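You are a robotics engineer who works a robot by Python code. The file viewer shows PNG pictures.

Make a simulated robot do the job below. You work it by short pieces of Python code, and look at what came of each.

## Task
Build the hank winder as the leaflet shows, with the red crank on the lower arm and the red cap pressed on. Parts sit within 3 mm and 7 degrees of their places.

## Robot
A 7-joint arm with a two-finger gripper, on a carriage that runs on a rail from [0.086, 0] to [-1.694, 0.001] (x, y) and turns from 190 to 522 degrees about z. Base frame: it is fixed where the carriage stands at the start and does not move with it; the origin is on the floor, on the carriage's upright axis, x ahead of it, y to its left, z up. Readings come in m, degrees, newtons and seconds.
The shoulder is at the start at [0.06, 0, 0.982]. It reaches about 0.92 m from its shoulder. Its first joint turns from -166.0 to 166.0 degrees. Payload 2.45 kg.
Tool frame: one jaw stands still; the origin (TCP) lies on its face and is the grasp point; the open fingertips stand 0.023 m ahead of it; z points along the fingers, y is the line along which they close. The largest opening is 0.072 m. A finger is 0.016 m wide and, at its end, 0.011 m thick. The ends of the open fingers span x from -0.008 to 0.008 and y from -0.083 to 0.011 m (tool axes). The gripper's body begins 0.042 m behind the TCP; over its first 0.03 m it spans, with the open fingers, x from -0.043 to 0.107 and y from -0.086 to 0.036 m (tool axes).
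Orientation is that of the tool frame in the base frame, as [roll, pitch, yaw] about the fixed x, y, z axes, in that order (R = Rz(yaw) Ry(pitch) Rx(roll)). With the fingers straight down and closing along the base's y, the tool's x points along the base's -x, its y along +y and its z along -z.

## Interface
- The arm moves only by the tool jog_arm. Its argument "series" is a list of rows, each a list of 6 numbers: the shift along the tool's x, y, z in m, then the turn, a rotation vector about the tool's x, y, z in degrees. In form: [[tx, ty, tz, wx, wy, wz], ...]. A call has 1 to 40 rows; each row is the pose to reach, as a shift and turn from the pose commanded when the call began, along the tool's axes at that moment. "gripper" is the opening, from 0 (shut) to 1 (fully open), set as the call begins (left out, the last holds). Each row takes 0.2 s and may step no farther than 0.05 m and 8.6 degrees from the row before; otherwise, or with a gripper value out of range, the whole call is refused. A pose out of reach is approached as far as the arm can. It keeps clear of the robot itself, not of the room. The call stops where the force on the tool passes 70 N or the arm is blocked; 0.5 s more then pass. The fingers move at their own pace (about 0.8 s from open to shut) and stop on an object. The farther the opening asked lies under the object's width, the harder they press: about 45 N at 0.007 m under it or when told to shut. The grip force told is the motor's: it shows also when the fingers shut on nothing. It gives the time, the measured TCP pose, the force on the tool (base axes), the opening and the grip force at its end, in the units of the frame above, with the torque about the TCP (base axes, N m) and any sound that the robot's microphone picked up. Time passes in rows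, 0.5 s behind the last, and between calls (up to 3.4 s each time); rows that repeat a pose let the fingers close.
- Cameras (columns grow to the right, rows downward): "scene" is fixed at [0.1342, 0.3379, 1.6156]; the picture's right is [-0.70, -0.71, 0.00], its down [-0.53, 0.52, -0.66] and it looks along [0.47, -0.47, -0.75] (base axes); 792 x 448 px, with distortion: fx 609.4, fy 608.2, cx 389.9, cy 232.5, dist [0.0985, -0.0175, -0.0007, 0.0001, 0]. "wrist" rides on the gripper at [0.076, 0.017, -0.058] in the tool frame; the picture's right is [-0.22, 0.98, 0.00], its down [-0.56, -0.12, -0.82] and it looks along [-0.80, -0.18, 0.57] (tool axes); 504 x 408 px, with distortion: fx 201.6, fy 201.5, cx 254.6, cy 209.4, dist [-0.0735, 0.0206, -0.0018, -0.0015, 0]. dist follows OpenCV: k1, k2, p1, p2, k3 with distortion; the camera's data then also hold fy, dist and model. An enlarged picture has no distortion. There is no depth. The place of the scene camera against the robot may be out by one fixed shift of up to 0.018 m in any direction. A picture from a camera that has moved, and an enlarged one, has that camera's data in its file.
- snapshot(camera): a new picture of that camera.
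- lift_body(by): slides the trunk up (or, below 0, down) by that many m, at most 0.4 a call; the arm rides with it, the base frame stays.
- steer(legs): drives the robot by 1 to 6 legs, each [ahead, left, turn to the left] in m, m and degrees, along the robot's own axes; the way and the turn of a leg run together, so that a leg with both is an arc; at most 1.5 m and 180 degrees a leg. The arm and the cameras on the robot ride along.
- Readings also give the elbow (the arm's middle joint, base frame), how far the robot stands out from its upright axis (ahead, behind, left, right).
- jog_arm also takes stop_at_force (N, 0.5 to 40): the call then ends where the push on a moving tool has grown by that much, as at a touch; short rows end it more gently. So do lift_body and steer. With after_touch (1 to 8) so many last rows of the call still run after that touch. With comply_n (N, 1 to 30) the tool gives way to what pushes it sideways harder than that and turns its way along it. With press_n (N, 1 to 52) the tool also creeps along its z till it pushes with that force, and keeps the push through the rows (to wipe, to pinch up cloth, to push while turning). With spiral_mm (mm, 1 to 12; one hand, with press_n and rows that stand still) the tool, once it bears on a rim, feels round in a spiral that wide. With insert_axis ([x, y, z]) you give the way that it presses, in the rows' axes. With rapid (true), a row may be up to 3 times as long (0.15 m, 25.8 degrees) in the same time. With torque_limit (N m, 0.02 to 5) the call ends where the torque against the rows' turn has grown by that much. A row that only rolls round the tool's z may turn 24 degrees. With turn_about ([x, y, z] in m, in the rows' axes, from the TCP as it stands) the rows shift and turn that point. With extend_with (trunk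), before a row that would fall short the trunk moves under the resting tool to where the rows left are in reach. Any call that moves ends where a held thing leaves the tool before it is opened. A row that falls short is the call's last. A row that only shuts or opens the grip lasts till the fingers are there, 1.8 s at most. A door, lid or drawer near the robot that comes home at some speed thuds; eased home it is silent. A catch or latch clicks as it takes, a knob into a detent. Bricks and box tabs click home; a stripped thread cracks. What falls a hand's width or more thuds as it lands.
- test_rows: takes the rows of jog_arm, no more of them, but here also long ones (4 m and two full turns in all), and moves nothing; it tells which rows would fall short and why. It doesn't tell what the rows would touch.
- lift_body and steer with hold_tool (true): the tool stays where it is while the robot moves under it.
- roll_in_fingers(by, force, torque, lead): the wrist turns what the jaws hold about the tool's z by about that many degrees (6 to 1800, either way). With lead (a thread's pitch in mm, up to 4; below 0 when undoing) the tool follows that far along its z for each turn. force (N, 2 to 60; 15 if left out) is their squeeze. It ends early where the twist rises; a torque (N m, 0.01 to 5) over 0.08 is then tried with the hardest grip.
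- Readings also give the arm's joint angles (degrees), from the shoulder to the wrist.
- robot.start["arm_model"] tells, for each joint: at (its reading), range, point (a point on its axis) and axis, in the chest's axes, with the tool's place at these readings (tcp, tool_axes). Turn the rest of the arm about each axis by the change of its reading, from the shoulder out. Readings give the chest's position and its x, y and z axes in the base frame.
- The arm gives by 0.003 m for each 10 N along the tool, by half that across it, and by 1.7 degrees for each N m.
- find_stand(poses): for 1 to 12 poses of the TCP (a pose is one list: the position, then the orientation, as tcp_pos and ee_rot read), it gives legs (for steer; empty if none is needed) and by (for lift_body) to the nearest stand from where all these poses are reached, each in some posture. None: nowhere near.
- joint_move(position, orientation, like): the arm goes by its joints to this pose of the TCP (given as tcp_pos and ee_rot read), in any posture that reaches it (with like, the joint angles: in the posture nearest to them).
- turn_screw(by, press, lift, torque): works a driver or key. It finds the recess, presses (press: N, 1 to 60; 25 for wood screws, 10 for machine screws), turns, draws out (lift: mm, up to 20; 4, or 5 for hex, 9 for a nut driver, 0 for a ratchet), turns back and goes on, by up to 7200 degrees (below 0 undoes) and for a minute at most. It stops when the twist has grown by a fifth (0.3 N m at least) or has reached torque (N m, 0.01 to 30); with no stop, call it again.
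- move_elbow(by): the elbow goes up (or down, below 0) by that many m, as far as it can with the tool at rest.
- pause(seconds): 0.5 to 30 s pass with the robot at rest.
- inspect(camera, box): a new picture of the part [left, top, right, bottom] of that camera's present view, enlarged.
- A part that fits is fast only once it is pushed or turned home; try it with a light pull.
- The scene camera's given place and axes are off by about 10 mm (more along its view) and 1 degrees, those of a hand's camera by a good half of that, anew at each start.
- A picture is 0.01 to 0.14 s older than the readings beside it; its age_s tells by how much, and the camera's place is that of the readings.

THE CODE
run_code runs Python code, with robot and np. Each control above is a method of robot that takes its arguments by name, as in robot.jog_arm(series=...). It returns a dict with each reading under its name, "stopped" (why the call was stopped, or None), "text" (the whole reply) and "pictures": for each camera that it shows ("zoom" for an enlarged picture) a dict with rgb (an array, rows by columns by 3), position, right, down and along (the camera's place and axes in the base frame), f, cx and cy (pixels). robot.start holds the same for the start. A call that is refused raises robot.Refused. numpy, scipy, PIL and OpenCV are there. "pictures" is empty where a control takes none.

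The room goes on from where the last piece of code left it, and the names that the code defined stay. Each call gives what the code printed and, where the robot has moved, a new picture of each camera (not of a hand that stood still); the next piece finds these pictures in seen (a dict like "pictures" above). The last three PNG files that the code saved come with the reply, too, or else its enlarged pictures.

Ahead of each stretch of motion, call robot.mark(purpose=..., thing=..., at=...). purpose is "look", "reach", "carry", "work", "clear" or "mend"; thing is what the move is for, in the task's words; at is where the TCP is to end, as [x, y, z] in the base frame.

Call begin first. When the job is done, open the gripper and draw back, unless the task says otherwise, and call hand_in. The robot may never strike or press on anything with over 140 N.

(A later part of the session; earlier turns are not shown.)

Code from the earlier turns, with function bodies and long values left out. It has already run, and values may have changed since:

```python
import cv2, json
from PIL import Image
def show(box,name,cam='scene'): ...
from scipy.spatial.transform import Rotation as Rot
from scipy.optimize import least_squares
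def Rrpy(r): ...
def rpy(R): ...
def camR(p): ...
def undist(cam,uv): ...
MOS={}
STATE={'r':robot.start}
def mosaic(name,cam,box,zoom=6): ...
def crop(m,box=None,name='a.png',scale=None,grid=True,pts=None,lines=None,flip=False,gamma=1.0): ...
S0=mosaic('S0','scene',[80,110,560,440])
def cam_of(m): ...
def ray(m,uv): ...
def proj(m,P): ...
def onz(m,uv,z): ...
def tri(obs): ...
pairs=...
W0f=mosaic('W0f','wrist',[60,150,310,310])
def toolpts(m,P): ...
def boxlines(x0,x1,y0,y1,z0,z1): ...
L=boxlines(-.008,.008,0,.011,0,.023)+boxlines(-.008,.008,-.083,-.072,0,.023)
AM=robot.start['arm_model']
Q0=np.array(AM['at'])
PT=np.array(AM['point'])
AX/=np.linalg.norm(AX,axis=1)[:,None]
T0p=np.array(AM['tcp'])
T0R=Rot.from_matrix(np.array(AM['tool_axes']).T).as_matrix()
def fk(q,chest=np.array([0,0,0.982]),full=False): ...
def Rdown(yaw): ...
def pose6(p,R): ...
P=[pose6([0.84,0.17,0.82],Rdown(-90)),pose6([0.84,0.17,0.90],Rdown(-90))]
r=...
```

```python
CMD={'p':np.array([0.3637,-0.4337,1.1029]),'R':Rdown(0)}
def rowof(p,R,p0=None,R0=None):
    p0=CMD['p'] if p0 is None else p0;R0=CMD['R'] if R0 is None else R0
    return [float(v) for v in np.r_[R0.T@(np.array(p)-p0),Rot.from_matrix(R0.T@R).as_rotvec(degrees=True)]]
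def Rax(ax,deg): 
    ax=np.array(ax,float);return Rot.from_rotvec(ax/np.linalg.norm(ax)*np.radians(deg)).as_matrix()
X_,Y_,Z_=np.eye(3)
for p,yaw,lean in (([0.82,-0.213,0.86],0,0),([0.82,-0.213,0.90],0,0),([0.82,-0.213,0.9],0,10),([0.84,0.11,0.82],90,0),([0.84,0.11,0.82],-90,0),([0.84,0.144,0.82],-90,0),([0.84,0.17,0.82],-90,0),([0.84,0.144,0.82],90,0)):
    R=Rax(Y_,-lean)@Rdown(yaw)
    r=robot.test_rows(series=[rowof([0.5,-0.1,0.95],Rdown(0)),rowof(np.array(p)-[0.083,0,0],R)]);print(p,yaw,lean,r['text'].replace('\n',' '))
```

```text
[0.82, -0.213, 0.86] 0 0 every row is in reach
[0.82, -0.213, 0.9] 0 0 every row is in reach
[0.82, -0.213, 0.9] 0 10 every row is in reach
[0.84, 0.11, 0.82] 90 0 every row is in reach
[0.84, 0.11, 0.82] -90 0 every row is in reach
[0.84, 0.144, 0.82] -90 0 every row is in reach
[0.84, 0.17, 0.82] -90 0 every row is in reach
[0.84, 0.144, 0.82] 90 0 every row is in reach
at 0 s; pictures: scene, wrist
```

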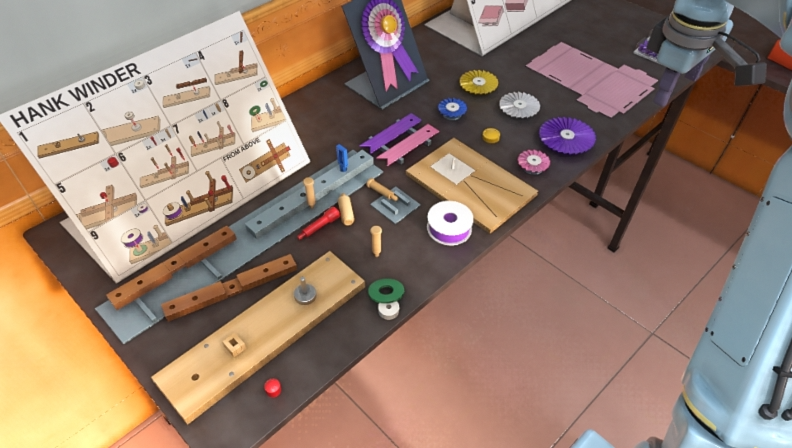

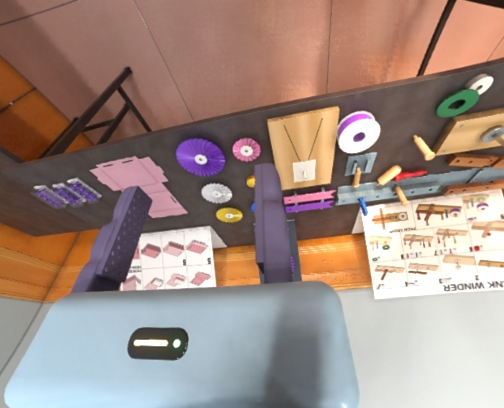

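```python
LOG=[]
def note(r,tag=''):
    STATE['r']=r;LOG.append((tag,{k:v for k,v in r.items() if k!='pictures'},CMD['p'].copy(),CMD['R'].copy()))
    e=np.array(r['tcp_pos'])-CMD['p'];er=Rot.from_matrix(Rrpy(r['ee_rot'])@CMD['R'].T).as_rotvec(degrees=True)
    print(tag,'t',r['t'],'tcp',r['tcp_pos'],'rot',r['ee_rot'],'meas-cmd mm',np.round(e*1000,1),'deg',np.round(er,2),'\n  F',r['force'],'T',r['ft_torque'],'open',r['opening'],'grip',r['grip_force'],'q',r['joint angles'],'chest',r.get('chest position'),'stopped',r['stopped'])
    extra=[k for k in r if k not in robot.start]
    if extra: print('  extra',{k:r[k] for k in extra})
robot.mark(purpose='reach',thing='white spacer',at=[0.447,-0.434,1.103])
r=robot.steer(legs=[[0.083,0,0]])
CMD['p']=CMD['p']+[0.083,0,0]
note(r,'steer');print(r['text'])
```

```text
steer t 1.2 tcp [0.4469, -0.4338, 1.1032] rot [180.0, -0.1, -180.0] meas-cmd mm [ 0.2 -0.1  0.3] deg [0.  0.1 0. ] 
  F [1.0, -0.2, 0.7] T [0.02, 0.03, -0.03] open 0.0719 grip 0.1 q [71.8, 26.8, 25.8, 80.3, -38.3, 90.1, -72.1] chest [0.083, 0.0004, 0.9817] stopped None
t: 1.2
tcp_pos: [0.4469, -0.4338, 1.1032]
ee_rot: [180.0, -0.1, -180.0]
force: [1.0, -0.2, 0.7]
ft_torque: [0.02, 0.03, -0.03]
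opening: 0.0719
grip_force: 0.1
joint angles: [71.8, 26.8, 25.8, 80.3, -38.3, 90.1, -72.1]
elbow: [0.2265, -0.1961, 1.3293]
trunk travel left (down, up): [-0.465, 0.125]
robot x, y, heading: [0.0842, -0.0007, -0.0]
stands out: [0.423, 1.987, 0.221, 0.52]
chest position: [0.083, 0.0004, 0.9817]
chest axes: [[1.0, 0.0, -0.0002], [0.0, 1.0, 0.0], [0.0002, 0.0, 1.0]]
at 1 s; pictures: scene, wrist
```

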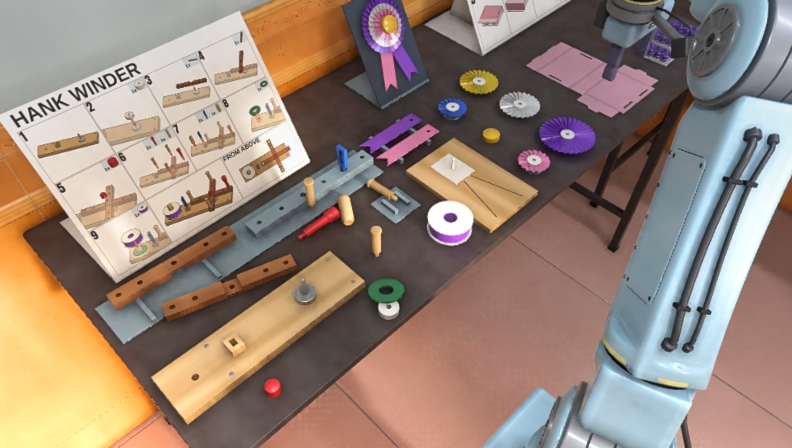

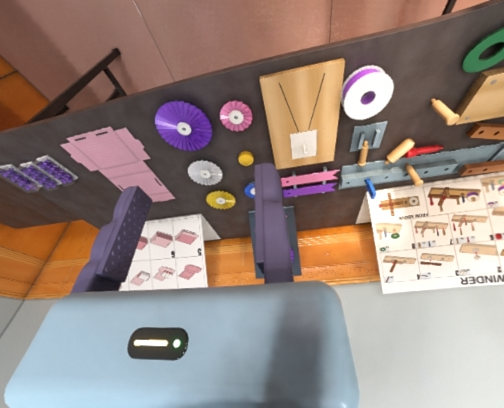

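```python
W1=mosaic('W1','wrist',[250,30,504,210])
print((W1['pos']-W1['tcp'])@W1['Rt'])
from scipy.spatial.transform import Slerp
def plan(wps,v=0.035,w=7.0,blend=0.02,ease=True):
    """wps: list of (p,R); returns list of (p,R) rows along a corner-rounded path from the commanded pose"""
    P=[CMD['p']]+[np.array(a[0],float) for a in wps];Rs=[CMD['R']]+[a[1] for a in wps]
    vs=[(a[2] if len(a)>2 else v) for a in wps]
    d=[max(np.linalg.norm(P[i+1]-P[i])/vs[i],np.degrees(Rot.from_matrix(Rs[i].T@Rs[i+1]).magnitude())/w,1e-3) for i in range(len(wps))]
    s=np.r_[0,np.cumsum(d)];T=s[-1]
    sl=Slerp(s,Rot.from_matrix(np.array(Rs)))
    ta=min(1.5,T) if ease else 0
    n=max(1,int(np.ceil(T+ta)));vv=T/(n-ta) if n>ta else 1
    out=[]
    for k in range(1,n+1):
        if ta==0 or n<2*ta: u=T*k/n
        elif k<ta: u=vv*k*k/(2*ta)
        elif k>n-ta: u=T-vv*(n-k)**2/(2*ta)
        else: u=vv*(k-ta/2)
        u=min(max(u,0),T)
        out.append((np.array([np.interp(u,s,[q[j] for q in P]) for j in range(3)]),sl(u).as_matrix()))
    return out
def go(wps,grip=None,v=0.035,w=7.0,hold=0,tag='',test=True,ease=True,**kw):
    rows=plan(wps,v,w,ease=ease);rows+=[rows[-1]]*hold
    ser=[rowof(p,R) for p,R in rows]
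    assert len(ser)<=40,len(ser)
    if test:
        t=robot.test_rows(series=ser)['text']
        if 'every row is in reach' not in t: print('NOT MOVED:',t);return None
    if grip is not None: kw['gripper']=float(grip)
    r=robot.jog_arm(series=ser,**kw)
    if r['stopped'] is None and 'press_n' not in kw and 'comply_n' not in kw:
        CMD['p'],CMD['R']=rows[-1][0].copy(),rows[-1][1].copy()
    else:
        CMD['p'],CMD['R']=np.array(r['tcp_pos']),rows[-1][1].copy()
        print('STOP/TEXT:',r['text'])
    note(r,tag);return r
robot.mark(purpose='reach',thing='white spacer',at=[0.50,-0.19,0.99])
r=go([([0.50,-0.19,0.99],Rdown(-12))],tag='via1')
```

```text
W1 12 tiles (1169, 1652, 3)
[ 0.0757  0.0155 -0.0583]
via1 t 3.6 tcp [0.5012, -0.1916, 0.9877] rot [179.9, 0.3, 168.1] meas-cmd mm [ 1.2 -1.6 -2.3] deg [ 0.04 -0.31  0.1 ] 
  F [-0.2, 0.5, 0.0] T [0.02, 0.0, -0.02] open 0.0719 grip 0.0 q [53.4, 17.2, 30.3, 118.1, -26.3, 55.2, -19.0] chest [0.083, 0.0005, 0.9815] stopped None
  extra {"joints allow a turn about the tool's z of": [210.0, -180.0]}
at 4 s; pictures: scene, wrist, 105_zoom.png, 106_zoom.png, 107_zoom.png
```

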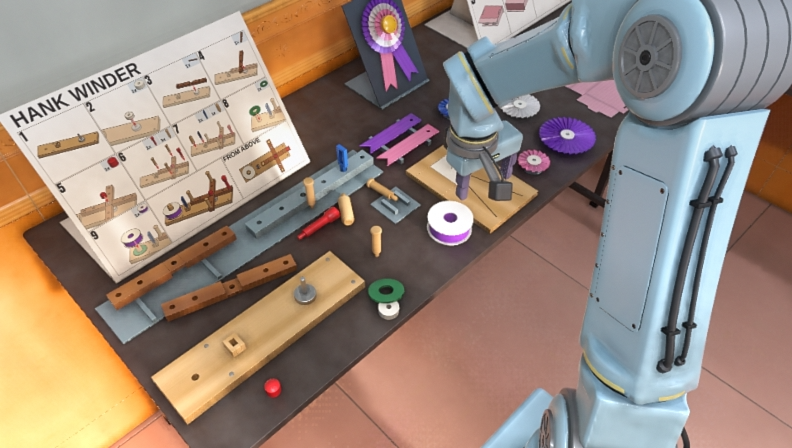

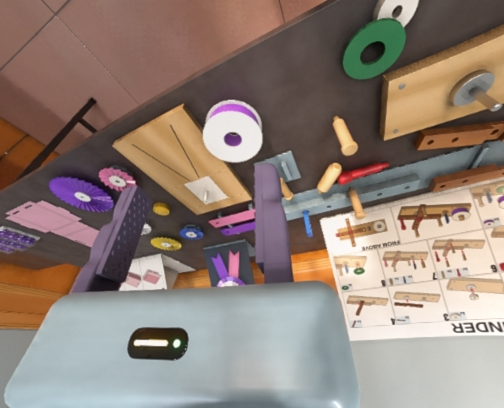

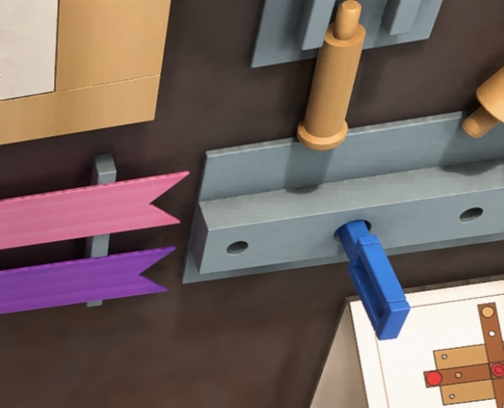

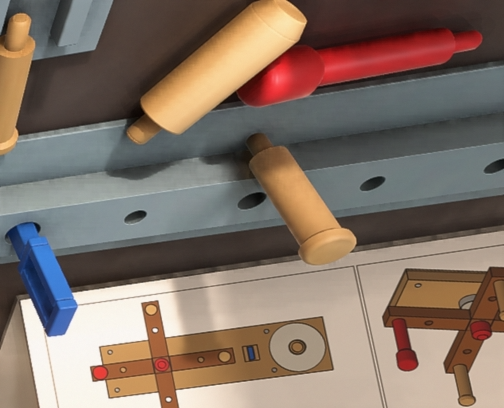

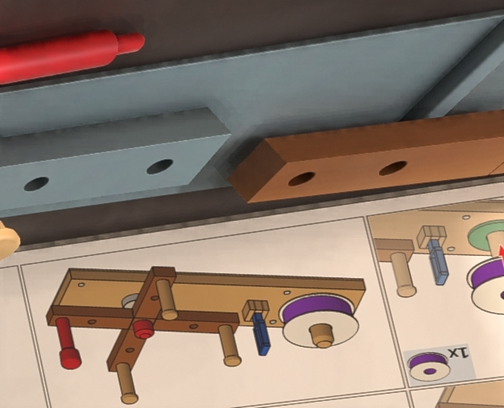

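```python
W2=mosaic('W2','wrist',[200,0,504,230])
print((W2['pos']-W2['tcp'])@W2['Rt'],W2['Rt'].T@W2['R'])
S2=mosaic('S2','scene',[420,120,552,210])
crop(W2,name='a.png');crop(S2,name='b.png',lines=[proj(S2,toolpts(S2,l)) for l in L])
print(fk(W2['q'],chest=np.array([0.083,0,0.982]))[0])
```

```text
W2 16 tiles (1487, 1970, 3)
[ 0.0744  0.0152 -0.0571] [[-0.2179 -0.5598 -0.7995]
 [ 0.976  -0.1244 -0.1788]
 [ 0.0006 -0.8192  0.5734]]
S2 2 tiles (539, 797, 3)
[ 0.5012 -0.1919  0.9872]
at 4 s; pictures: a.png, b.png
```

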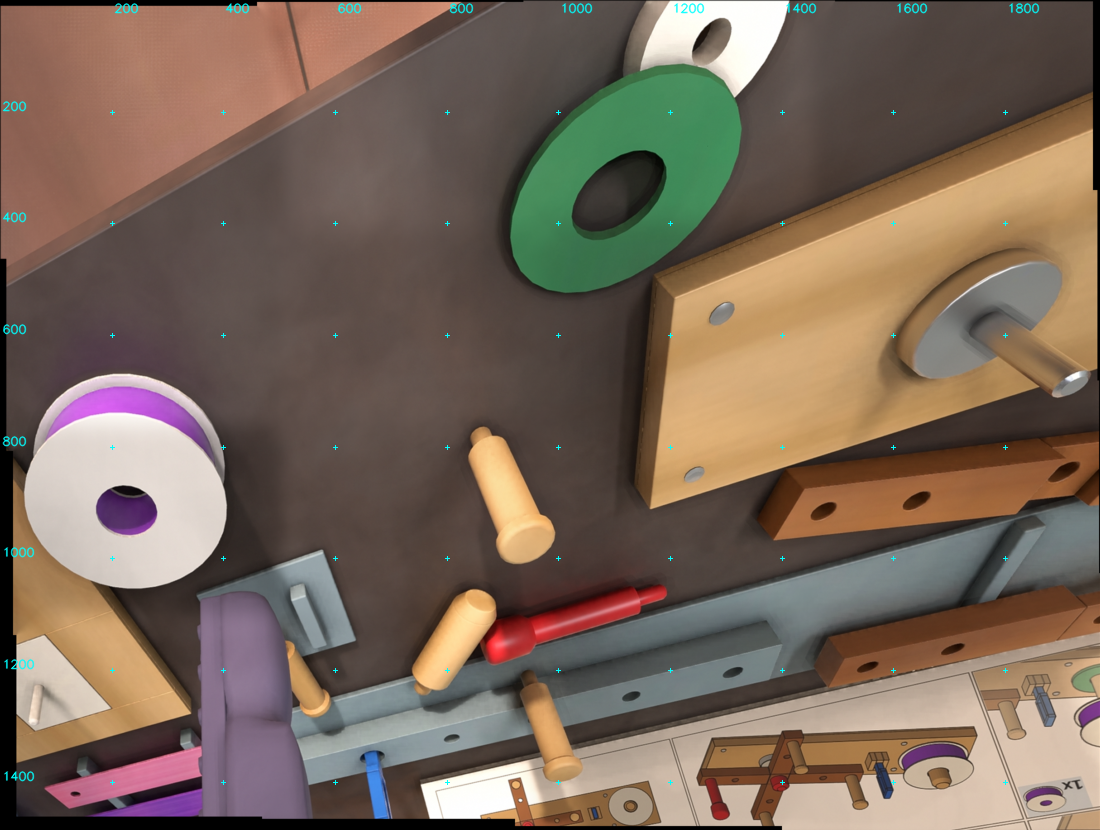

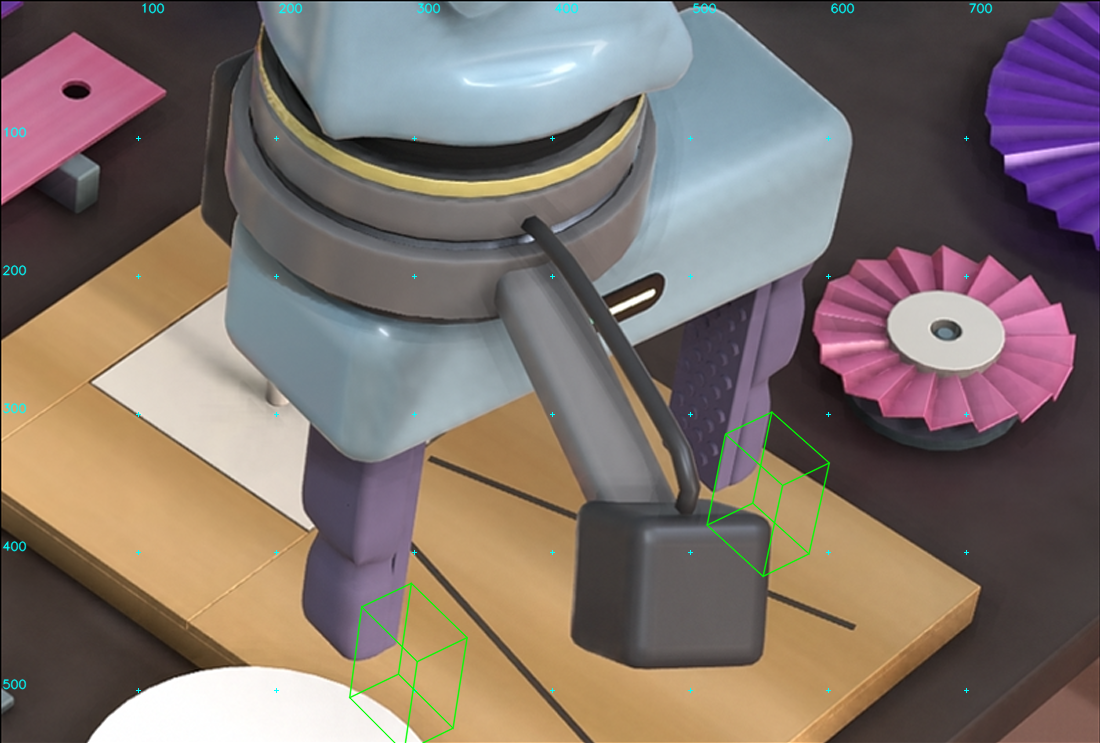

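```python
robot.mark(purpose='reach',thing='white spacer',at=[0.525,-0.055,0.915])
r=go([([0.525,-0.055,0.915],Rdown(-32))],tag='via2',hold=1)
def blank():
    Image.fromarray(np.zeros((2,2,3),np.uint8)).save('z.png')
W3=mosaic('W3','wrist',[130,10,504,250])
print((W3['pos']-W3['tcp'])@W3['Rt'],W3['Rt'].T@W3['R'])
crop(W3,name='a.png')
```

```text
via2 t 5.4 tcp [0.5248, -0.0545, 0.9148] rot [-179.9, 0.0, 148.1] meas-cmd mm [-0.2  0.5 -0.2] deg [-0.08  0.05  0.1 ] 
  F [0.0, -0.4, 0.8] T [0.02, -0.02, 0.01] open 0.0719 grip 0.2 q [27.9, 22.1, 24.0, 126.6, -26.2, 39.5, 29.4] chest [0.0831, 0.0005, 0.9814] stopped None
  extra {"joints allow a turn about the tool's z of": [300.0, -230.0]}
W3 20 tiles (1553, 2415, 3)
[ 0.0752  0.0154 -0.059 ] [[-0.2152 -0.558  -0.8014]
 [ 0.9766 -0.1243 -0.1757]
 [-0.0016 -0.8205  0.5717]]
at 5 s; pictures: scene, wrist, a.png
```

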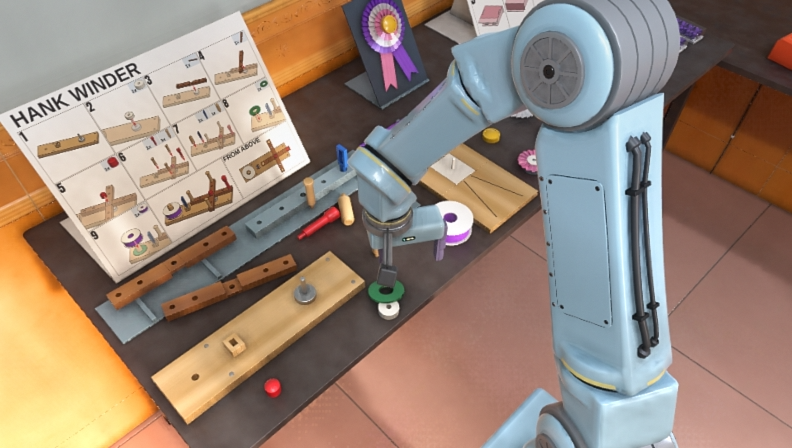

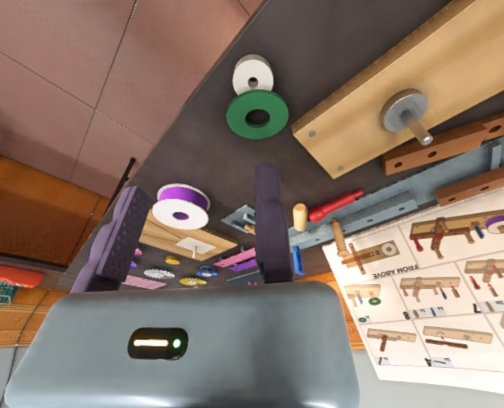

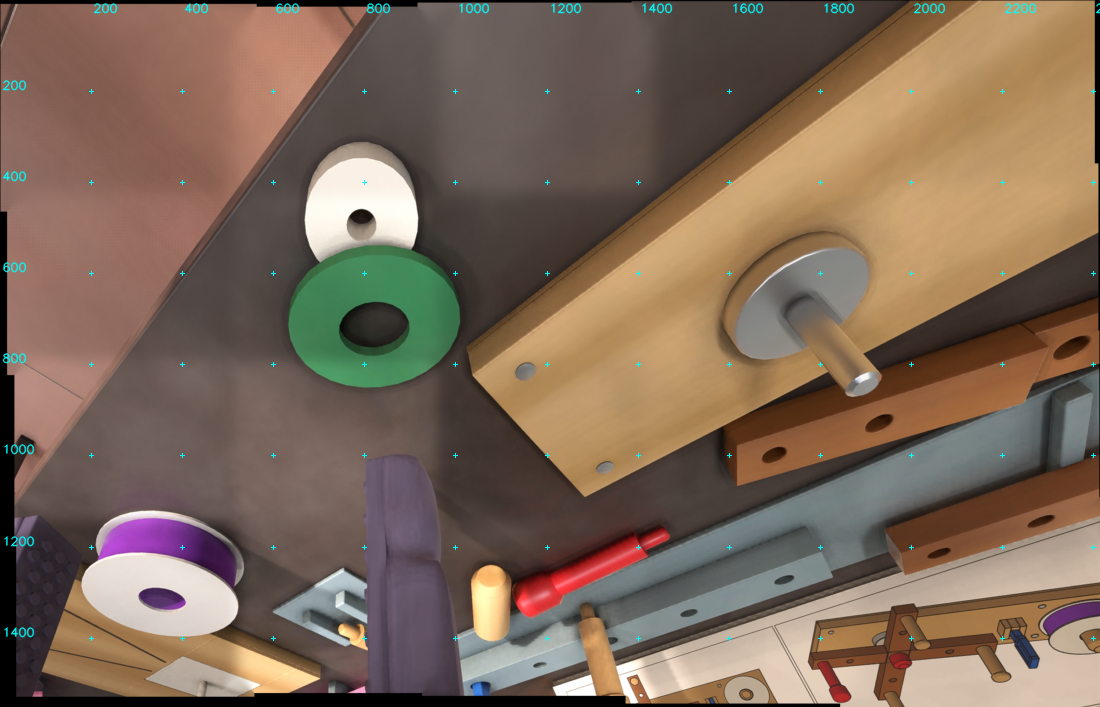

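```python
from scipy.ndimage import map_coordinates,gaussian_filter1d
def basis(n):
    n=np.array(n,float);n/=np.linalg.norm(n);a=np.cross(n,[0,1,0] if abs(n[1])<.9 else [1,0,0]);a/=np.linalg.norm(a);return a,np.cross(n,a),n
def samp(m,uv):
    im=m['rgb'];return np.stack([map_coordinates(im[...,c],[uv[...,1],uv[...,0]],order=1,mode='nearest',output=np.float32) for c in range(3)],-1)
def rectify(m,P,half,N=160,n=(0,0,1)):
    a,b,_=basis(n);g=np.linspace(-half,half,N)
    Q=P+g[None,:,None]*a-g[:,None,None]*b
    return samp(m,proj(m,Q)).astype(np.uint8),a,b
def fitcircle(m,P,r,search=0.003,n=(0,0,1),arc=None,fixr=False,win=None):
    """fit a circle lying in the plane through P; returns centre, radius, rms(mm), inlier share"""
    if isinstance(m,str): m=MOS[m]
    a,b,_=basis(n);P=np.array(P,float)
    th=np.linspace(0,2*np.pi,90,endpoint=False);D=np.cos(th)[:,None]*a+np.sin(th)[:,None]*b
    if arc is not None: D=D[arc(D)]
    c,_R=cam_of(m);px=np.linalg.norm(P-c)/m['f']
    if search>0:
        g=np.arange(-search,search+1e-9,max(px*0.8,search/14));G=np.array([x*a+y*b for x in g for y in g]);e=max(1.6*px,search/12)
        Dd=D[::2]
        i=samp(m,proj(m,P+G[:,None]+(r-e)*Dd[None]));o=samp(m,proj(m,P+G[:,None]+(r+e)*Dd[None]))
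        sc=np.sqrt(np.linalg.norm(i-o,axis=-1)).mean(1);P=P+G[np.argmax(sc)]
    for it in range(3):
        wn=(win or max(0.0009,3*px))*(1 if it==0 else 0.7)
        t=np.linspace(-wn,wn,41);pr=samp(m,proj(m,P+(r+t[None,:,None])*D[:,None,:]))
        gr=np.linalg.norm(gaussian_filter1d(pr,max(1,0.7*px/(t[1]-t[0])),axis=1,order=1,mode='nearest'),axis=-1)
        k=np.clip(gr.argmax(1),1,39);ii=np.arange(len(D));y0,y1,y2=gr[ii,k-1],gr[ii,k],gr[ii,k+1]
        tt=t[k]+np.clip(0.5*(y0-y2)/(y0-2*y1+y2-1e-9),-1,1)*(t[1]-t[0]);wgt=np.sqrt(np.minimum(y1/np.median(y1),1.0))
        E=((r+tt)[:,None]*D)@np.array([a,b]).T
        f=lambda x:wgt*(np.linalg.norm(E-x[:2],axis=1)-(r if fixr else x[2]))/px
        s=least_squares(f,[0,0,r],loss='cauchy',f_scale=0.5,x_scale=1e-3)
        P=P+s.x[0]*a+s.x[1]*b
        if not fixr: r=s.x[2]
    res=np.abs(s.fun);return P,r,float(np.median(res)),float((res<1).mean())
def sheet(items,name='a.png',cols=10,N=110):
    ims=[]
    for lab,m,P,r,*rest in items:
        half=r*1.9;im,a,b=rectify(m,P,half,N,*rest);im=np.ascontiguousarray((255*(im/255.)**0.7).astype(np.uint8))
        for k in range(0,360,20):
            x=(N-1)/2*(1+r/half*np.cos(np.radians(k)));y=(N-1)/2*(1+r/half*np.sin(np.radians(k)));im[int(round(y)),int(round(x))]=(0,255,0)
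        cv2.putText(im,lab,(1,9),0,0.33,(0,255,255),1,16);ims.append(im)
    while len(ims)%cols: ims.append(np.zeros((N,N,3),np.uint8))
    Image.fromarray(np.vstack([np.hstack(ims[i:i+cols]) for i in range(0,len(ims),cols)])).save(name)
# coarse manual picks
OBS={}
for k,(a,b) in pairs.items():
    if k in('cr1','cr2','washer','peg1top','peg2top'):continue
    OBS[('S0',k)]=np.array(a)*2851/1100;OBS[('W0',k)]=np.array(b)*1.5
for k,a in dict(screwA=(694,474),screwB=(722,313),rack2=(452,738),rack4=(631,696),rack5=(733,672),low_o=(823,511),low_i=(916,500),up_o=(867,667),up_i=(953,648),spool=(127,509),spacer=(712,41),pink=(76,793)).items(): OBS[('W2',k)]=np.array(a)*1970/1100
for k,a in dict(screwA=(604,467),screwB=(525,371),rack2=(540,665),rack4=(689,613),rack5=(784,579),low_o=(774,455),low_i=(879,423),up_o=(939,553),up_i=(1041,521),spool=(162,598),spacer=(361,225)).items(): OBS[('W3',k)]=np.array(a)*2415/1100
PTS={k:tri([(v,uv) for (v,kk),uv in OBS.items() if kk==k and v!='S0'] if sum(kk==k for v,kk in OBS)>2 else [(v,uv) for (v,kk),uv in OBS.items() if kk==k])[0] for k in set(k for v,k in OBS)}
HE0p=np.array([0.0755,0.0155,-0.058]);HE0R=Rot.from_matrix([MOS[n]['Rt'].T@MOS[n]['R'] for n in('W0','W1','W2','W3')]).mean().as_matrix()
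CAL=dict(he=np.zeros(6),sc=np.zeros(6));SIG={};EXTRA=[]
def he(x=None):
    x=CAL['he'] if x is None else x
    return HE0p+x[:3],Rot.from_rotvec(x[3:]).as_matrix()@HE0R
def toolmeas(m):
    R=m['R']@HE0R.T;R=Rot.from_matrix([R,m['Rt']]).mean().as_matrix()
    return 0.5*(m['pos']-R@HE0p+m['tcp']),R
def setcam(m,d=None,x=None,xs=None):
    if m['cam']=='scene':
        xs=CAL['sc'] if xs is None else xs
        m['cpos']=m['pos']+xs[:3];m['cR']=Rot.from_rotvec(xs[3:]).as_matrix()@m['R'];return
    d=m.get('d',np.zeros(6)) if d is None else d
    if 'tm' not in m: m['tm']=toolmeas(m)
    p,R=m['tm'];p=p+d[:3];R=Rot.from_rotvec(d[3:]).as_matrix()@R
    hp,hR=he(x);m['tp'],m['tR']=p,R;m['cpos']=p+R@hp;m['cR']=R@hR
def BA(sp=0.0005,sr=0.08,spx=0.5,verbose=True):
    views=sorted(set(v for v,k in OBS if MOS[v]['cam']=='wrist'));keys=sorted(k for k in PTS if sum(kk==k for v,kk in OBS)>=1)
    ki={k:i for i,k in enumerate(keys)};nv=len(views)
    by={v:([ki[k] for (vv,k) in OBS if vv==v],np.array([uv for (vv,k),uv in OBS.items() if vv==v]),np.array([SIG.get((vv,k),spx) for (vv,k) in OBS if vv==v])) for v in set(v for v,k in OBS)}
    P0=np.array([PTS[k] for k in keys])
    x0=np.r_[CAL['he'],CAL['sc'],np.concatenate([MOS[v].get('d',np.zeros(6)) for v in views]),P0.ravel()]
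    def f(x,split=False):
        P=x[12+6*nv:].reshape(-1,3);out=[];pr=[]
        for v,(ii,uv,sg) in by.items():
            m=MOS[v]
            if m['cam']=='scene': setcam(m,xs=x[6:12])
            else:
                j=views.index(v);d=x[12+6*j:18+6*j];setcam(m,d,x[:6]);pr+=[d[:3]/m.get('sp',sp),d[3:]/np.radians(m.get('sr',sr))]
            e=(proj(m,P[ii])-uv)/sg[:,None]
            n=np.linalg.norm(e,axis=1,keepdims=True)+1e-9;out.append((e*np.sqrt(8*np.log1p(n**2/8))/n).ravel() if not split else e*sg[:,None])
        if split: return dict(zip(by,out))
        pr+=[x[:3]/0.004,x[3:6]/0.012,x[6:9]/0.015,x[9:12]/0.02,((P-P0)/0.05).ravel()]
        for g in EXTRA: pr.append(np.atleast_1d(g(lambda k:P[ki[k]],x[:6])))
        return np.concatenate(out+pr)
    s=least_squares(f,x0,x_scale=1e-3,max_nfev=60);x=s.x
    CAL['he']=x[:6].copy();CAL['sc']=x[6:12].copy()
    for j,v in enumerate(views): MOS[v]['d']=x[12+6*j:18+6*j].copy()
    for k in keys: PTS[k]=x[12+6*nv:].reshape(-1,3)[ki[k]].copy()
    E=f(x,True)
    for m in MOS.values(): setcam(m)
    C=np.sqrt(np.diag(np.linalg.inv(s.jac.T@s.jac)))
    if verbose:
        print('hand-eye mm',np.round(x[:3]*1e3,2),'+-',np.round(C[:3]*1e3,2),'deg',np.round(np.degrees(x[3:6]),2),'+-',np.round(np.degrees(C[3:6]),2));print('scene mm',np.round(x[6:9]*1e3,1),np.round(np.degrees(x[9:12]),2))
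        for v in sorted(by):
            e=np.linalg.norm(E[v],axis=1);d=MOS[v].get('d',np.zeros(6))
            print(v,len(e),'px med %.2f'%np.median(e),'d',np.round(d[:3]*1e3,2),np.round(np.degrees(d[3:]),2),[(keys[i],round(float(q),1)) for i,q in zip(by[v][0],e) if q>1.5])
BA(spx=8,verbose=False);BA(spx=2)
for k in sorted(PTS): print(k,PTS[k])
```

```text
hand-eye mm [2.4  2.55 0.04] +- [2.91 2.79 3.71] deg [-0.24 -0.21 -0.31] +- [0.24 0.27 0.25]
scene mm [-10.9  -4.4   1.6] [0.55 0.61 0.5 ]
S0 15 px med 0.62 d [0. 0. 0.] [0. 0. 0.] [('spool', 2.1)]
W0 15 px med 0.48 d [0.08 0.1  0.06] [ 0.04 -0.02  0.01] [('up_c', 1.6)]
W2 12 px med 0.72 d [-0.27 -0.24 -0.1 ] [-0.05  0.05 -0.02] []
W3 11 px med 0.51 d [0.21 0.14 0.04] [ 0.01 -0.02  0.02] []
low_i [0.7165 0.0492 0.7965]
low_o [0.7069 0.0146 0.7961]
pink [ 0.7787 -0.4127  0.7933]
purp [ 0.8282 -0.4131  0.7931]
rack0 [ 0.8082 -0.2538  0.801 ]
rack2 [ 0.8076 -0.1542  0.8016]
rack4 [ 0.808  -0.0547  0.8014]
rack5 [ 0.808  -0.0049  0.801 ]
screwA [ 0.6615 -0.04    0.7976]
screwB [ 0.5958 -0.0398  0.7975]
spacer [ 0.522  -0.0506  0.7915]
spool [ 0.5741 -0.2546  0.8082]
up_c [0.8269 0.1518 0.8073]
up_i [0.8247 0.0922 0.8071]
up_o [0.8237 0.0564 0.807 ]
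at 5 s; pictures: none, as the robot has not moved
```

```python
RAD={k:0.0042 for k in PTS};RAD.update(screwA=.0036,screwB=.0036,spool=.0115,pink=.003,purp=.003,spacer=.0043)
s=2851/1100
for k,uv,z,r_ in(('screwC',(287,542),.7975,.0036),('screwD',(345,607),.7975,.0036),('sph',(263,614),.797,.005),('low_c',(344,407),.787,.0043),('low_i2',(260,433),.7965,.0042),('low_o2',(209,453),.7965,.0042),('up_i2',(137,397),.807,.0042),('up_o2',(90,425),.807,.0042)):
    PTS[k]=onz(S0,np.array(uv)*s,z);RAD[k]=r_
def autofeat(v,keys=None,search=0.002,name='a.png',skip=(),store=True,minin=0.75):
    m=MOS[v];items=[];H,W=m['rgb'].shape[:2];setcam(m)
    for k in (keys or sorted(PTS)):
        if k in skip or k not in RAD: continue
        uv=proj(m,PTS[k]);c,R=cam_of(m)
        if (PTS[k]-c)@R[:,2]<0.02: continue
        mg=RAD[k]*1.5*m['f']/np.linalg.norm(PTS[k]-c)
        if not(mg<uv[0]<W-mg and mg<uv[1]<H-mg): continue
        P,r,e,inl=fitcircle(m,PTS[k],RAD[k],search)
        ok=inl>minin and abs(r-RAD[k])<0.0007
        items.append((v+' '+k+('' if ok else ' X'),m,P,r))
        if store:
            if ok: OBS[(v,k)]=proj(m,P);SIG[(v,k)]=max(0.4,0.00008*m['f']/np.linalg.norm(P-c))
            else: OBS.pop((v,k),None)
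        m.setdefault('fits',{})[k]=(P,r,e,inl)
    return items
setcam(W1)
items=[]
for v in('S0','W0','W1','W2','W3'): items+=autofeat(v,search=0.002)
sheet(items,cols=11)
for k in sorted(PTS): print(k,[(v,round(MOS[v]['fits'][k][1]*1e3,2)) for v in('S0','W0','W1','W2','W3') if (v,k) in OBS])
```

```text
code18:28: RuntimeWarning: invalid value encountered in divide
  tt=t[k]+np.clip(0.5*(y0-y2)/(y0-2*y1+y2-1e-9),-1,1)*(t[1]-t[0]);wgt=np.sqrt(np.minimum(y1/np.median(y1),1.0))
Traceback (most recent call last):
  File "code19", line 24, in <module>
    for v in('S0','W0','W1','W2','W3'): items+=autofeat(v,search=0.002)
                                               ~~~~~~~~^^^^^^^^^^^^^^^^
  File "code19", line 14, in autofeat
    P,r,e,inl=fitcircle(m,PTS[k],RAD[k],search)
              ~~~~~~~~~^^^^^^^^^^^^^^^^^^^^^^^^
  File "code18", line 31, in fitcircle
    s=least_squares(f,[0,0,r],loss='cauchy',f_scale=0.5,x_scale=1e-3)
ValueError: Residuals are not finite in the initial point.
at 5 s; pictures: none, as the robot has not moved
```

```python
_fc=fitcircle
def fitcircle(m,P,r,*a,**k):
    try:
        with np.errstate(all='ignore'): return _fc(m,P,r,*a,**k)
    except ValueError: return np.array(P),r,9.,0.
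items=[]
for v in('S0','W0','W1','W2','W3'): items+=autofeat(v,search=0.002)
sheet(items,cols=11)
for k in sorted(PTS): print(k,[(v,round(float(MOS[v]['fits'][k][1]*1e3),2)) for v in('S0','W0','W1','W2','W3') if (v,k) in OBS])
```

```text
low_c [('S0', 4.77), ('W2', 4.77), ('W3', 4.88)]
low_i [('S0', 4.57), ('W0', 4.5), ('W1', 4.48), ('W2', 4.58), ('W3', 4.59)]
low_i2 [('S0', 4.59)]
low_o [('S0', 4.56), ('W0', 4.47), ('W1', 4.49), ('W2', 4.58), ('W3', 4.59)]
low_o2 [('S0', 4.62)]
pink [('S0', 2.94), ('W0', 3.46), ('W1', 3.46), ('W2', 3.57)]
purp [('S0', 3.63), ('W0', 3.49), ('W1', 3.52)]
rack0 [('S0', 4.63), ('W0', 4.52), ('W1', 4.56), ('W2', 4.34)]
rack2 [('S0', 4.61), ('W0', 4.49), ('W1', 4.52), ('W2', 4.56), ('W3', 4.56)]
rack4 [('S0', 4.65), ('W0', 4.55), ('W1', 4.56), ('W2', 4.61), ('W3', 4.59)]
rack5 [('S0', 4.67), ('W0', 4.53), ('W1', 4.54), ('W2', 4.61), ('W3', 4.61)]
screwA [('S0', 3.71), ('W0', 3.83), ('W1', 3.41), ('W2', 3.73), ('W3', 3.69)]
screwB [('S0', 3.69), ('W0', 3.81), ('W1', 3.71), ('W2', 3.66), ('W3', 3.67)]
screwC [('S0', 3.66)]
screwD [('S0', 3.52)]
spacer [('S0', 4.43), ('W0', 4.38), ('W2', 4.42), ('W3', 4.43)]
sph [('S0', 5.47)]
spool [('S0', 11.89), ('W0', 11.84)]
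up_c [('S0', 4.66), ('W0', 4.5)]
up_i [('S0', 4.47), ('W0', 4.32), ('W1', 4.31), ('W2', 4.38), ('W3', 4.41)]
up_i2 [('S0', 4.46)]
up_o [('S0', 4.43), ('W0', 4.35), ('W1', 4.32), ('W2', 4.39), ('W3', 4.37)]
up_o2 [('S0', 4.47)]
at 5 s; pictures: a.png
```

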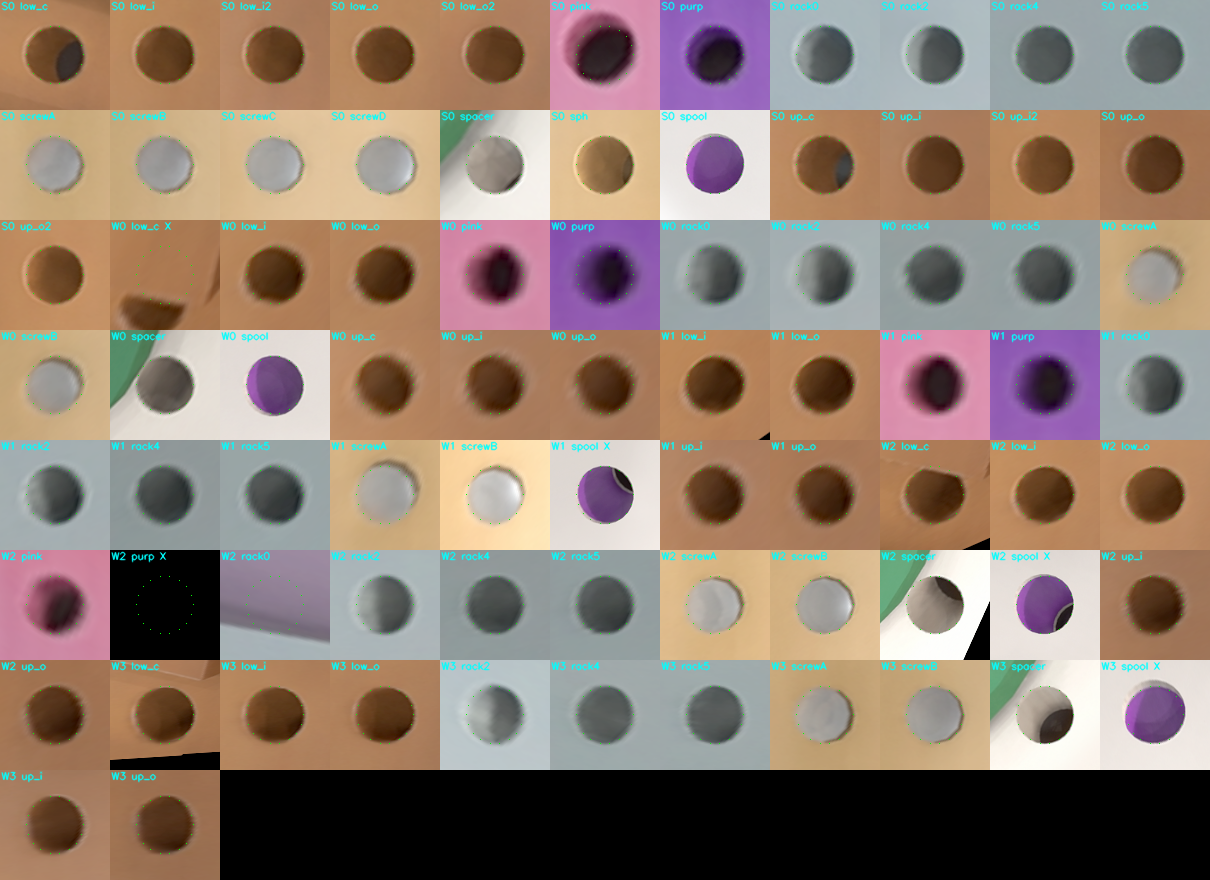

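```python
for key in list(OBS):
    if key[1] in('pink','purp','spool') or key in(('W2','rack0'),('W2','low_c')): OBS.pop(key)
for k in('pink','purp','spool'): RAD.pop(k,None)
for k in RAD:
    rr=[MOS[v]['fits'][k][1] for v in('S0','W0','W1','W2','W3') if (v,k) in OBS];RAD[k]=float(np.median(rr))
def level(keys,s=0.0001): return lambda P,h:np.array([(P(k)[2]-P(keys[0])[2])/s for k in keys[1:]])
EXTRA[:]=[level(['rack0','rack2','rack4','rack5']),level(['screwA','screwB','screwC','screwD']),level(['up_o','up_i','up_c','up_i2','up_o2'],0.0002),level(['low_o','low_i','low_i2','low_o2'],0.0003),
  lambda P,h:(P('sph')[2]-P('screwA')[2]+0.0005)/0.0005,
  lambda P,h:np.array([np.linalg.norm(P('rack0')-P('rack5'))-0.25,np.linalg.norm(P('rack2')-P('rack5'))-0.15])/0.0004]
BA()
for k in sorted(RAD): print(k,PTS[k],round(RAD[k]*1e3,2))
for a,b in(('screwA','screwB'),('screwC','screwD'),('screwA','screwC'),('low_o','low_o2'),('low_i','low_i2'),('up_o','up_o2'),('up_i','up_i2'),('rack0','rack5')): print(a,b,np.linalg.norm(PTS[a]-PTS[b]))
crop(W0f,name='a.png',lines=[proj(W0f,W0f['tp']+l@W0f['tR'].T) for l in L],gamma=0.7)
```

```text
hand-eye mm [4.29 2.8  0.33] +- [1.51 2.53 3.65] deg [-0.34 -0.15 -0.27] +- [0.06 0.11 0.19]
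scene mm [-9.8 -1.8  6.7] [0.62 0.88 0.42]
S0 20 px med 0.04 d [0. 0. 0.] [0. 0. 0.] []
W0 12 px med 0.08 d [ 0.29 -0.    0.01] [ 0.04 -0.02  0.02] []
W1 10 px med 0.10 d [-0.3  -0.12  0.13] [ 0.04 -0.01 -0.02] []
W2 10 px med 0.08 d [-0.15  0.03 -0.11] [-0.06  0.07 -0.05] []
W3 11 px med 0.10 d [ 0.17  0.1  -0.03] [-0.02 -0.02  0.05] []
low_c [0.7323 0.1085 0.7884] 4.82
low_i [0.7157 0.0507 0.7956] 4.57
low_i2 [0.7496 0.1658 0.7952] 4.59
low_o [0.706  0.0161 0.7952] 4.56
low_o2 [0.7596 0.2005 0.7952] 4.62
rack0 [ 0.8072 -0.2536  0.8002] 4.56
rack2 [ 0.8072 -0.1536  0.8002] 4.56
rack4 [ 0.8073 -0.0537  0.8002] 4.59
rack5 [ 0.8074 -0.0037  0.8002] 4.61
screwA [ 0.6604 -0.0386  0.7968] 3.71
screwB [ 0.5945 -0.0385  0.7967] 3.69
screwC [0.6605 0.2013 0.7968] 3.66
screwD [0.5948 0.2013 0.7968] 3.52
spacer [ 0.5206 -0.0492  0.7907] 4.42
sph [0.6275 0.2413 0.7963] 5.47
up_c [0.8267 0.1537 0.8061] 4.58
up_i [0.8245 0.0938 0.8061] 4.38
up_i2 [0.8289 0.2136 0.8061] 4.46
up_o [0.8233 0.0578 0.8061] 4.37
up_o2 [0.8301 0.2496 0.8061] 4.47
screwA screwB 0.0658853986365654
screwC screwD 0.06570453832488857
screwA screwC 0.23991559597132864
low_o low_o2 0.19206950994261338
low_i low_i2 0.11999324797492743
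up_o up_o2 0.19189132343397788
up_i up_i2 0.11995363202877533
rack0 rack5 0.24988521575691117
at 5 s; pictures: a.png
```

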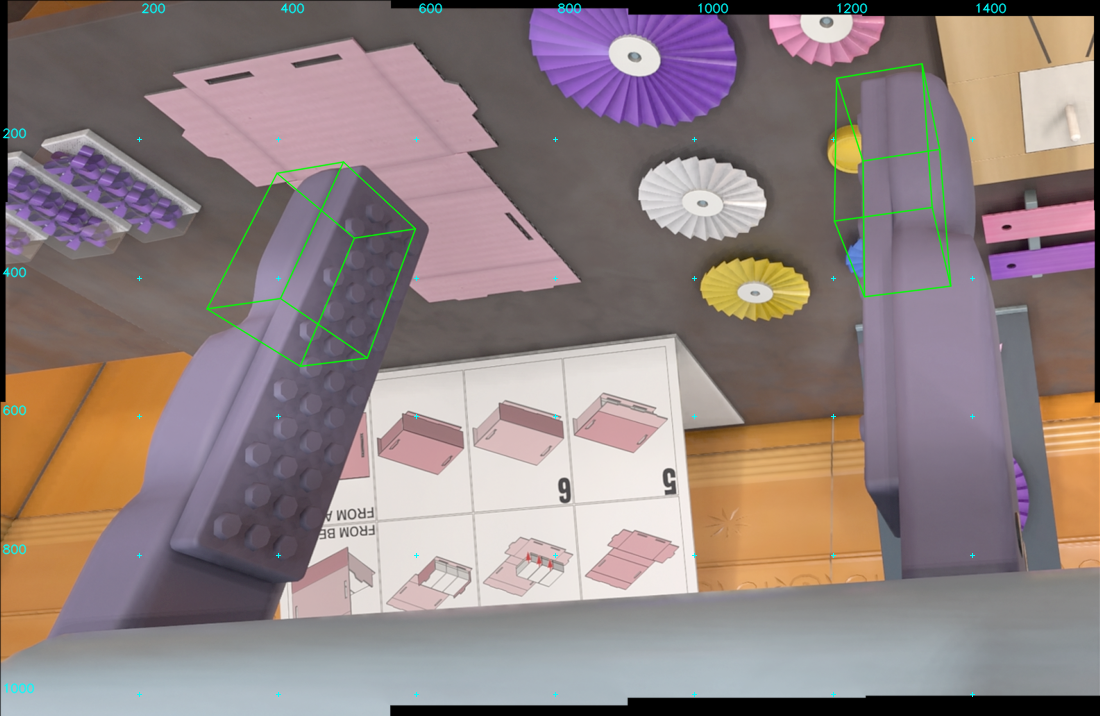

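```python
crop(W0f,[1180,60,1500,420],name='a.png',gamma=0.6)
crop(W0f,[1180,560,1500,860],name='b.png',gamma=0.6)
crop(W0f,[200,200,660,880],name='c.png',gamma=0.55,scale=1.6)
```

```text
at 5 s; pictures: a.png, b.png, c.png
```

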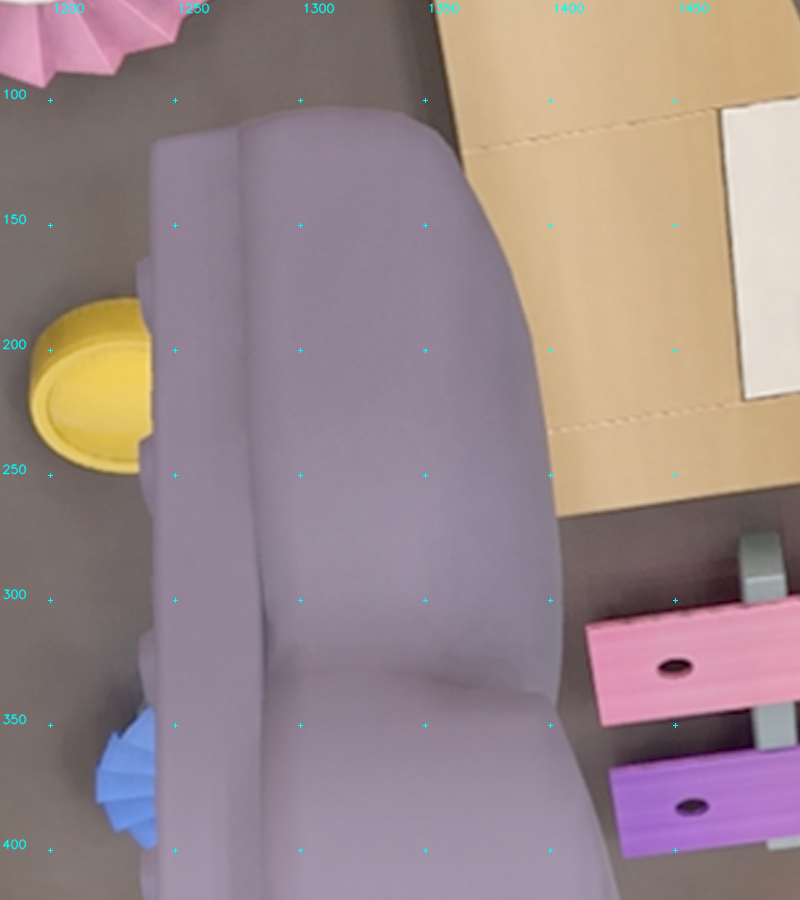

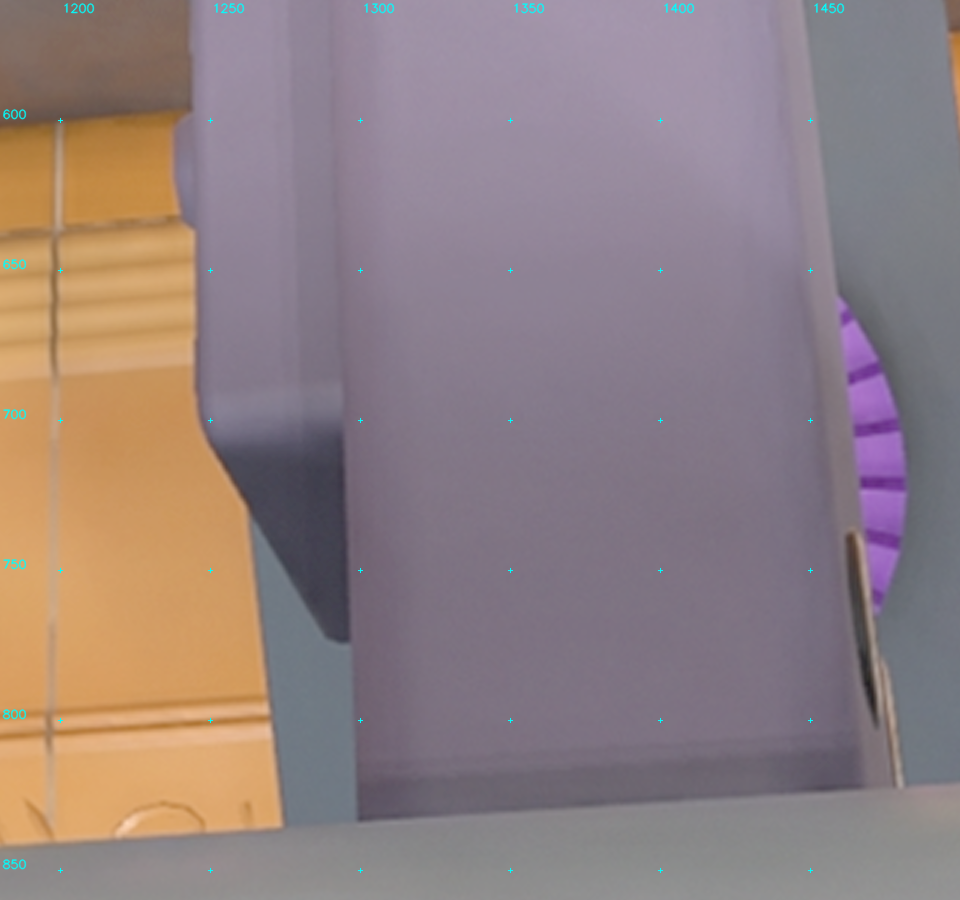

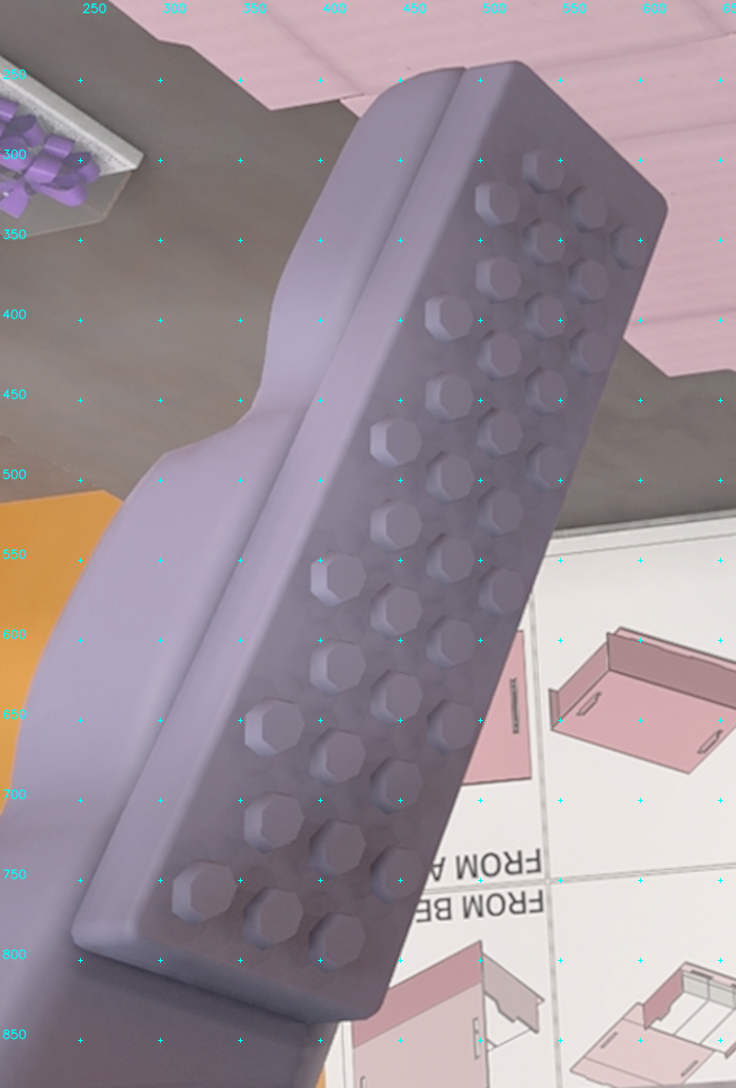

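```python
def tproj(m,Pt,h=None):
    hp,hR=he(h);q=(np.array(Pt)-hp)@hR
    return np.stack([q[...,0]/q[...,2]*m['f']+m['cx'],q[...,1]/q[...,2]*m['f']+m['cy']],-1)
cuv=np.array([(523.8,236.3),(619.4,329.4),(280,787.5),(436,837.5),(1239.5,116),(1246,698),(1290,778)])
def cpts(w,zb,dl=0.0002): 
    y=-0.0719-dl;return np.array([(w,y,.023),(-w,y,.023),(w,y,zb),(-w,y,zb),(w,dl,.023),(w,dl,zb),(-w,dl,zb)])
s=least_squares(lambda x:np.r_[(tproj(W0f,cpts(x[3],x[4]),np.r_[x[:3],CAL['he'][3:]])-cuv).ravel()],[0,0,0,.008,-.023],x_scale=1e-3)
print(s.x*1e3,np.round(s.fun,1))
s2=least_squares(lambda x:np.r_[(tproj(W0f,cpts(x[6],x[7]),x[:6])-cuv).ravel()],[0,0,0,0,0,0,.008,-.023],x_scale=1e-3)
print(s2.x*1e3,np.degrees(s2.x[3:6]),np.round(s2.fun,1))
```

```text
[  4.6692  -0.0733   0.7603   7.7007 -30.3042] [-1.7  0.1  0.5 -0.2 -0.1 -3.7  0.8  0.   0.8 -0.5 -0.1  5.4 -0.2 -2.1]
[  4.8017  -0.4302  -0.4521 -10.5787   3.879   -7.9215   7.7092 -30.731 ] [-0.6061  0.2223 -0.4539] [-0.2  0.2  0.9  0.4 -0.4 -2.6 -0.2  2.3 -0.5 -0.4  0.6  3.  -0.3 -3.1]
at 5 s; pictures: none, as the robot has not moved
```

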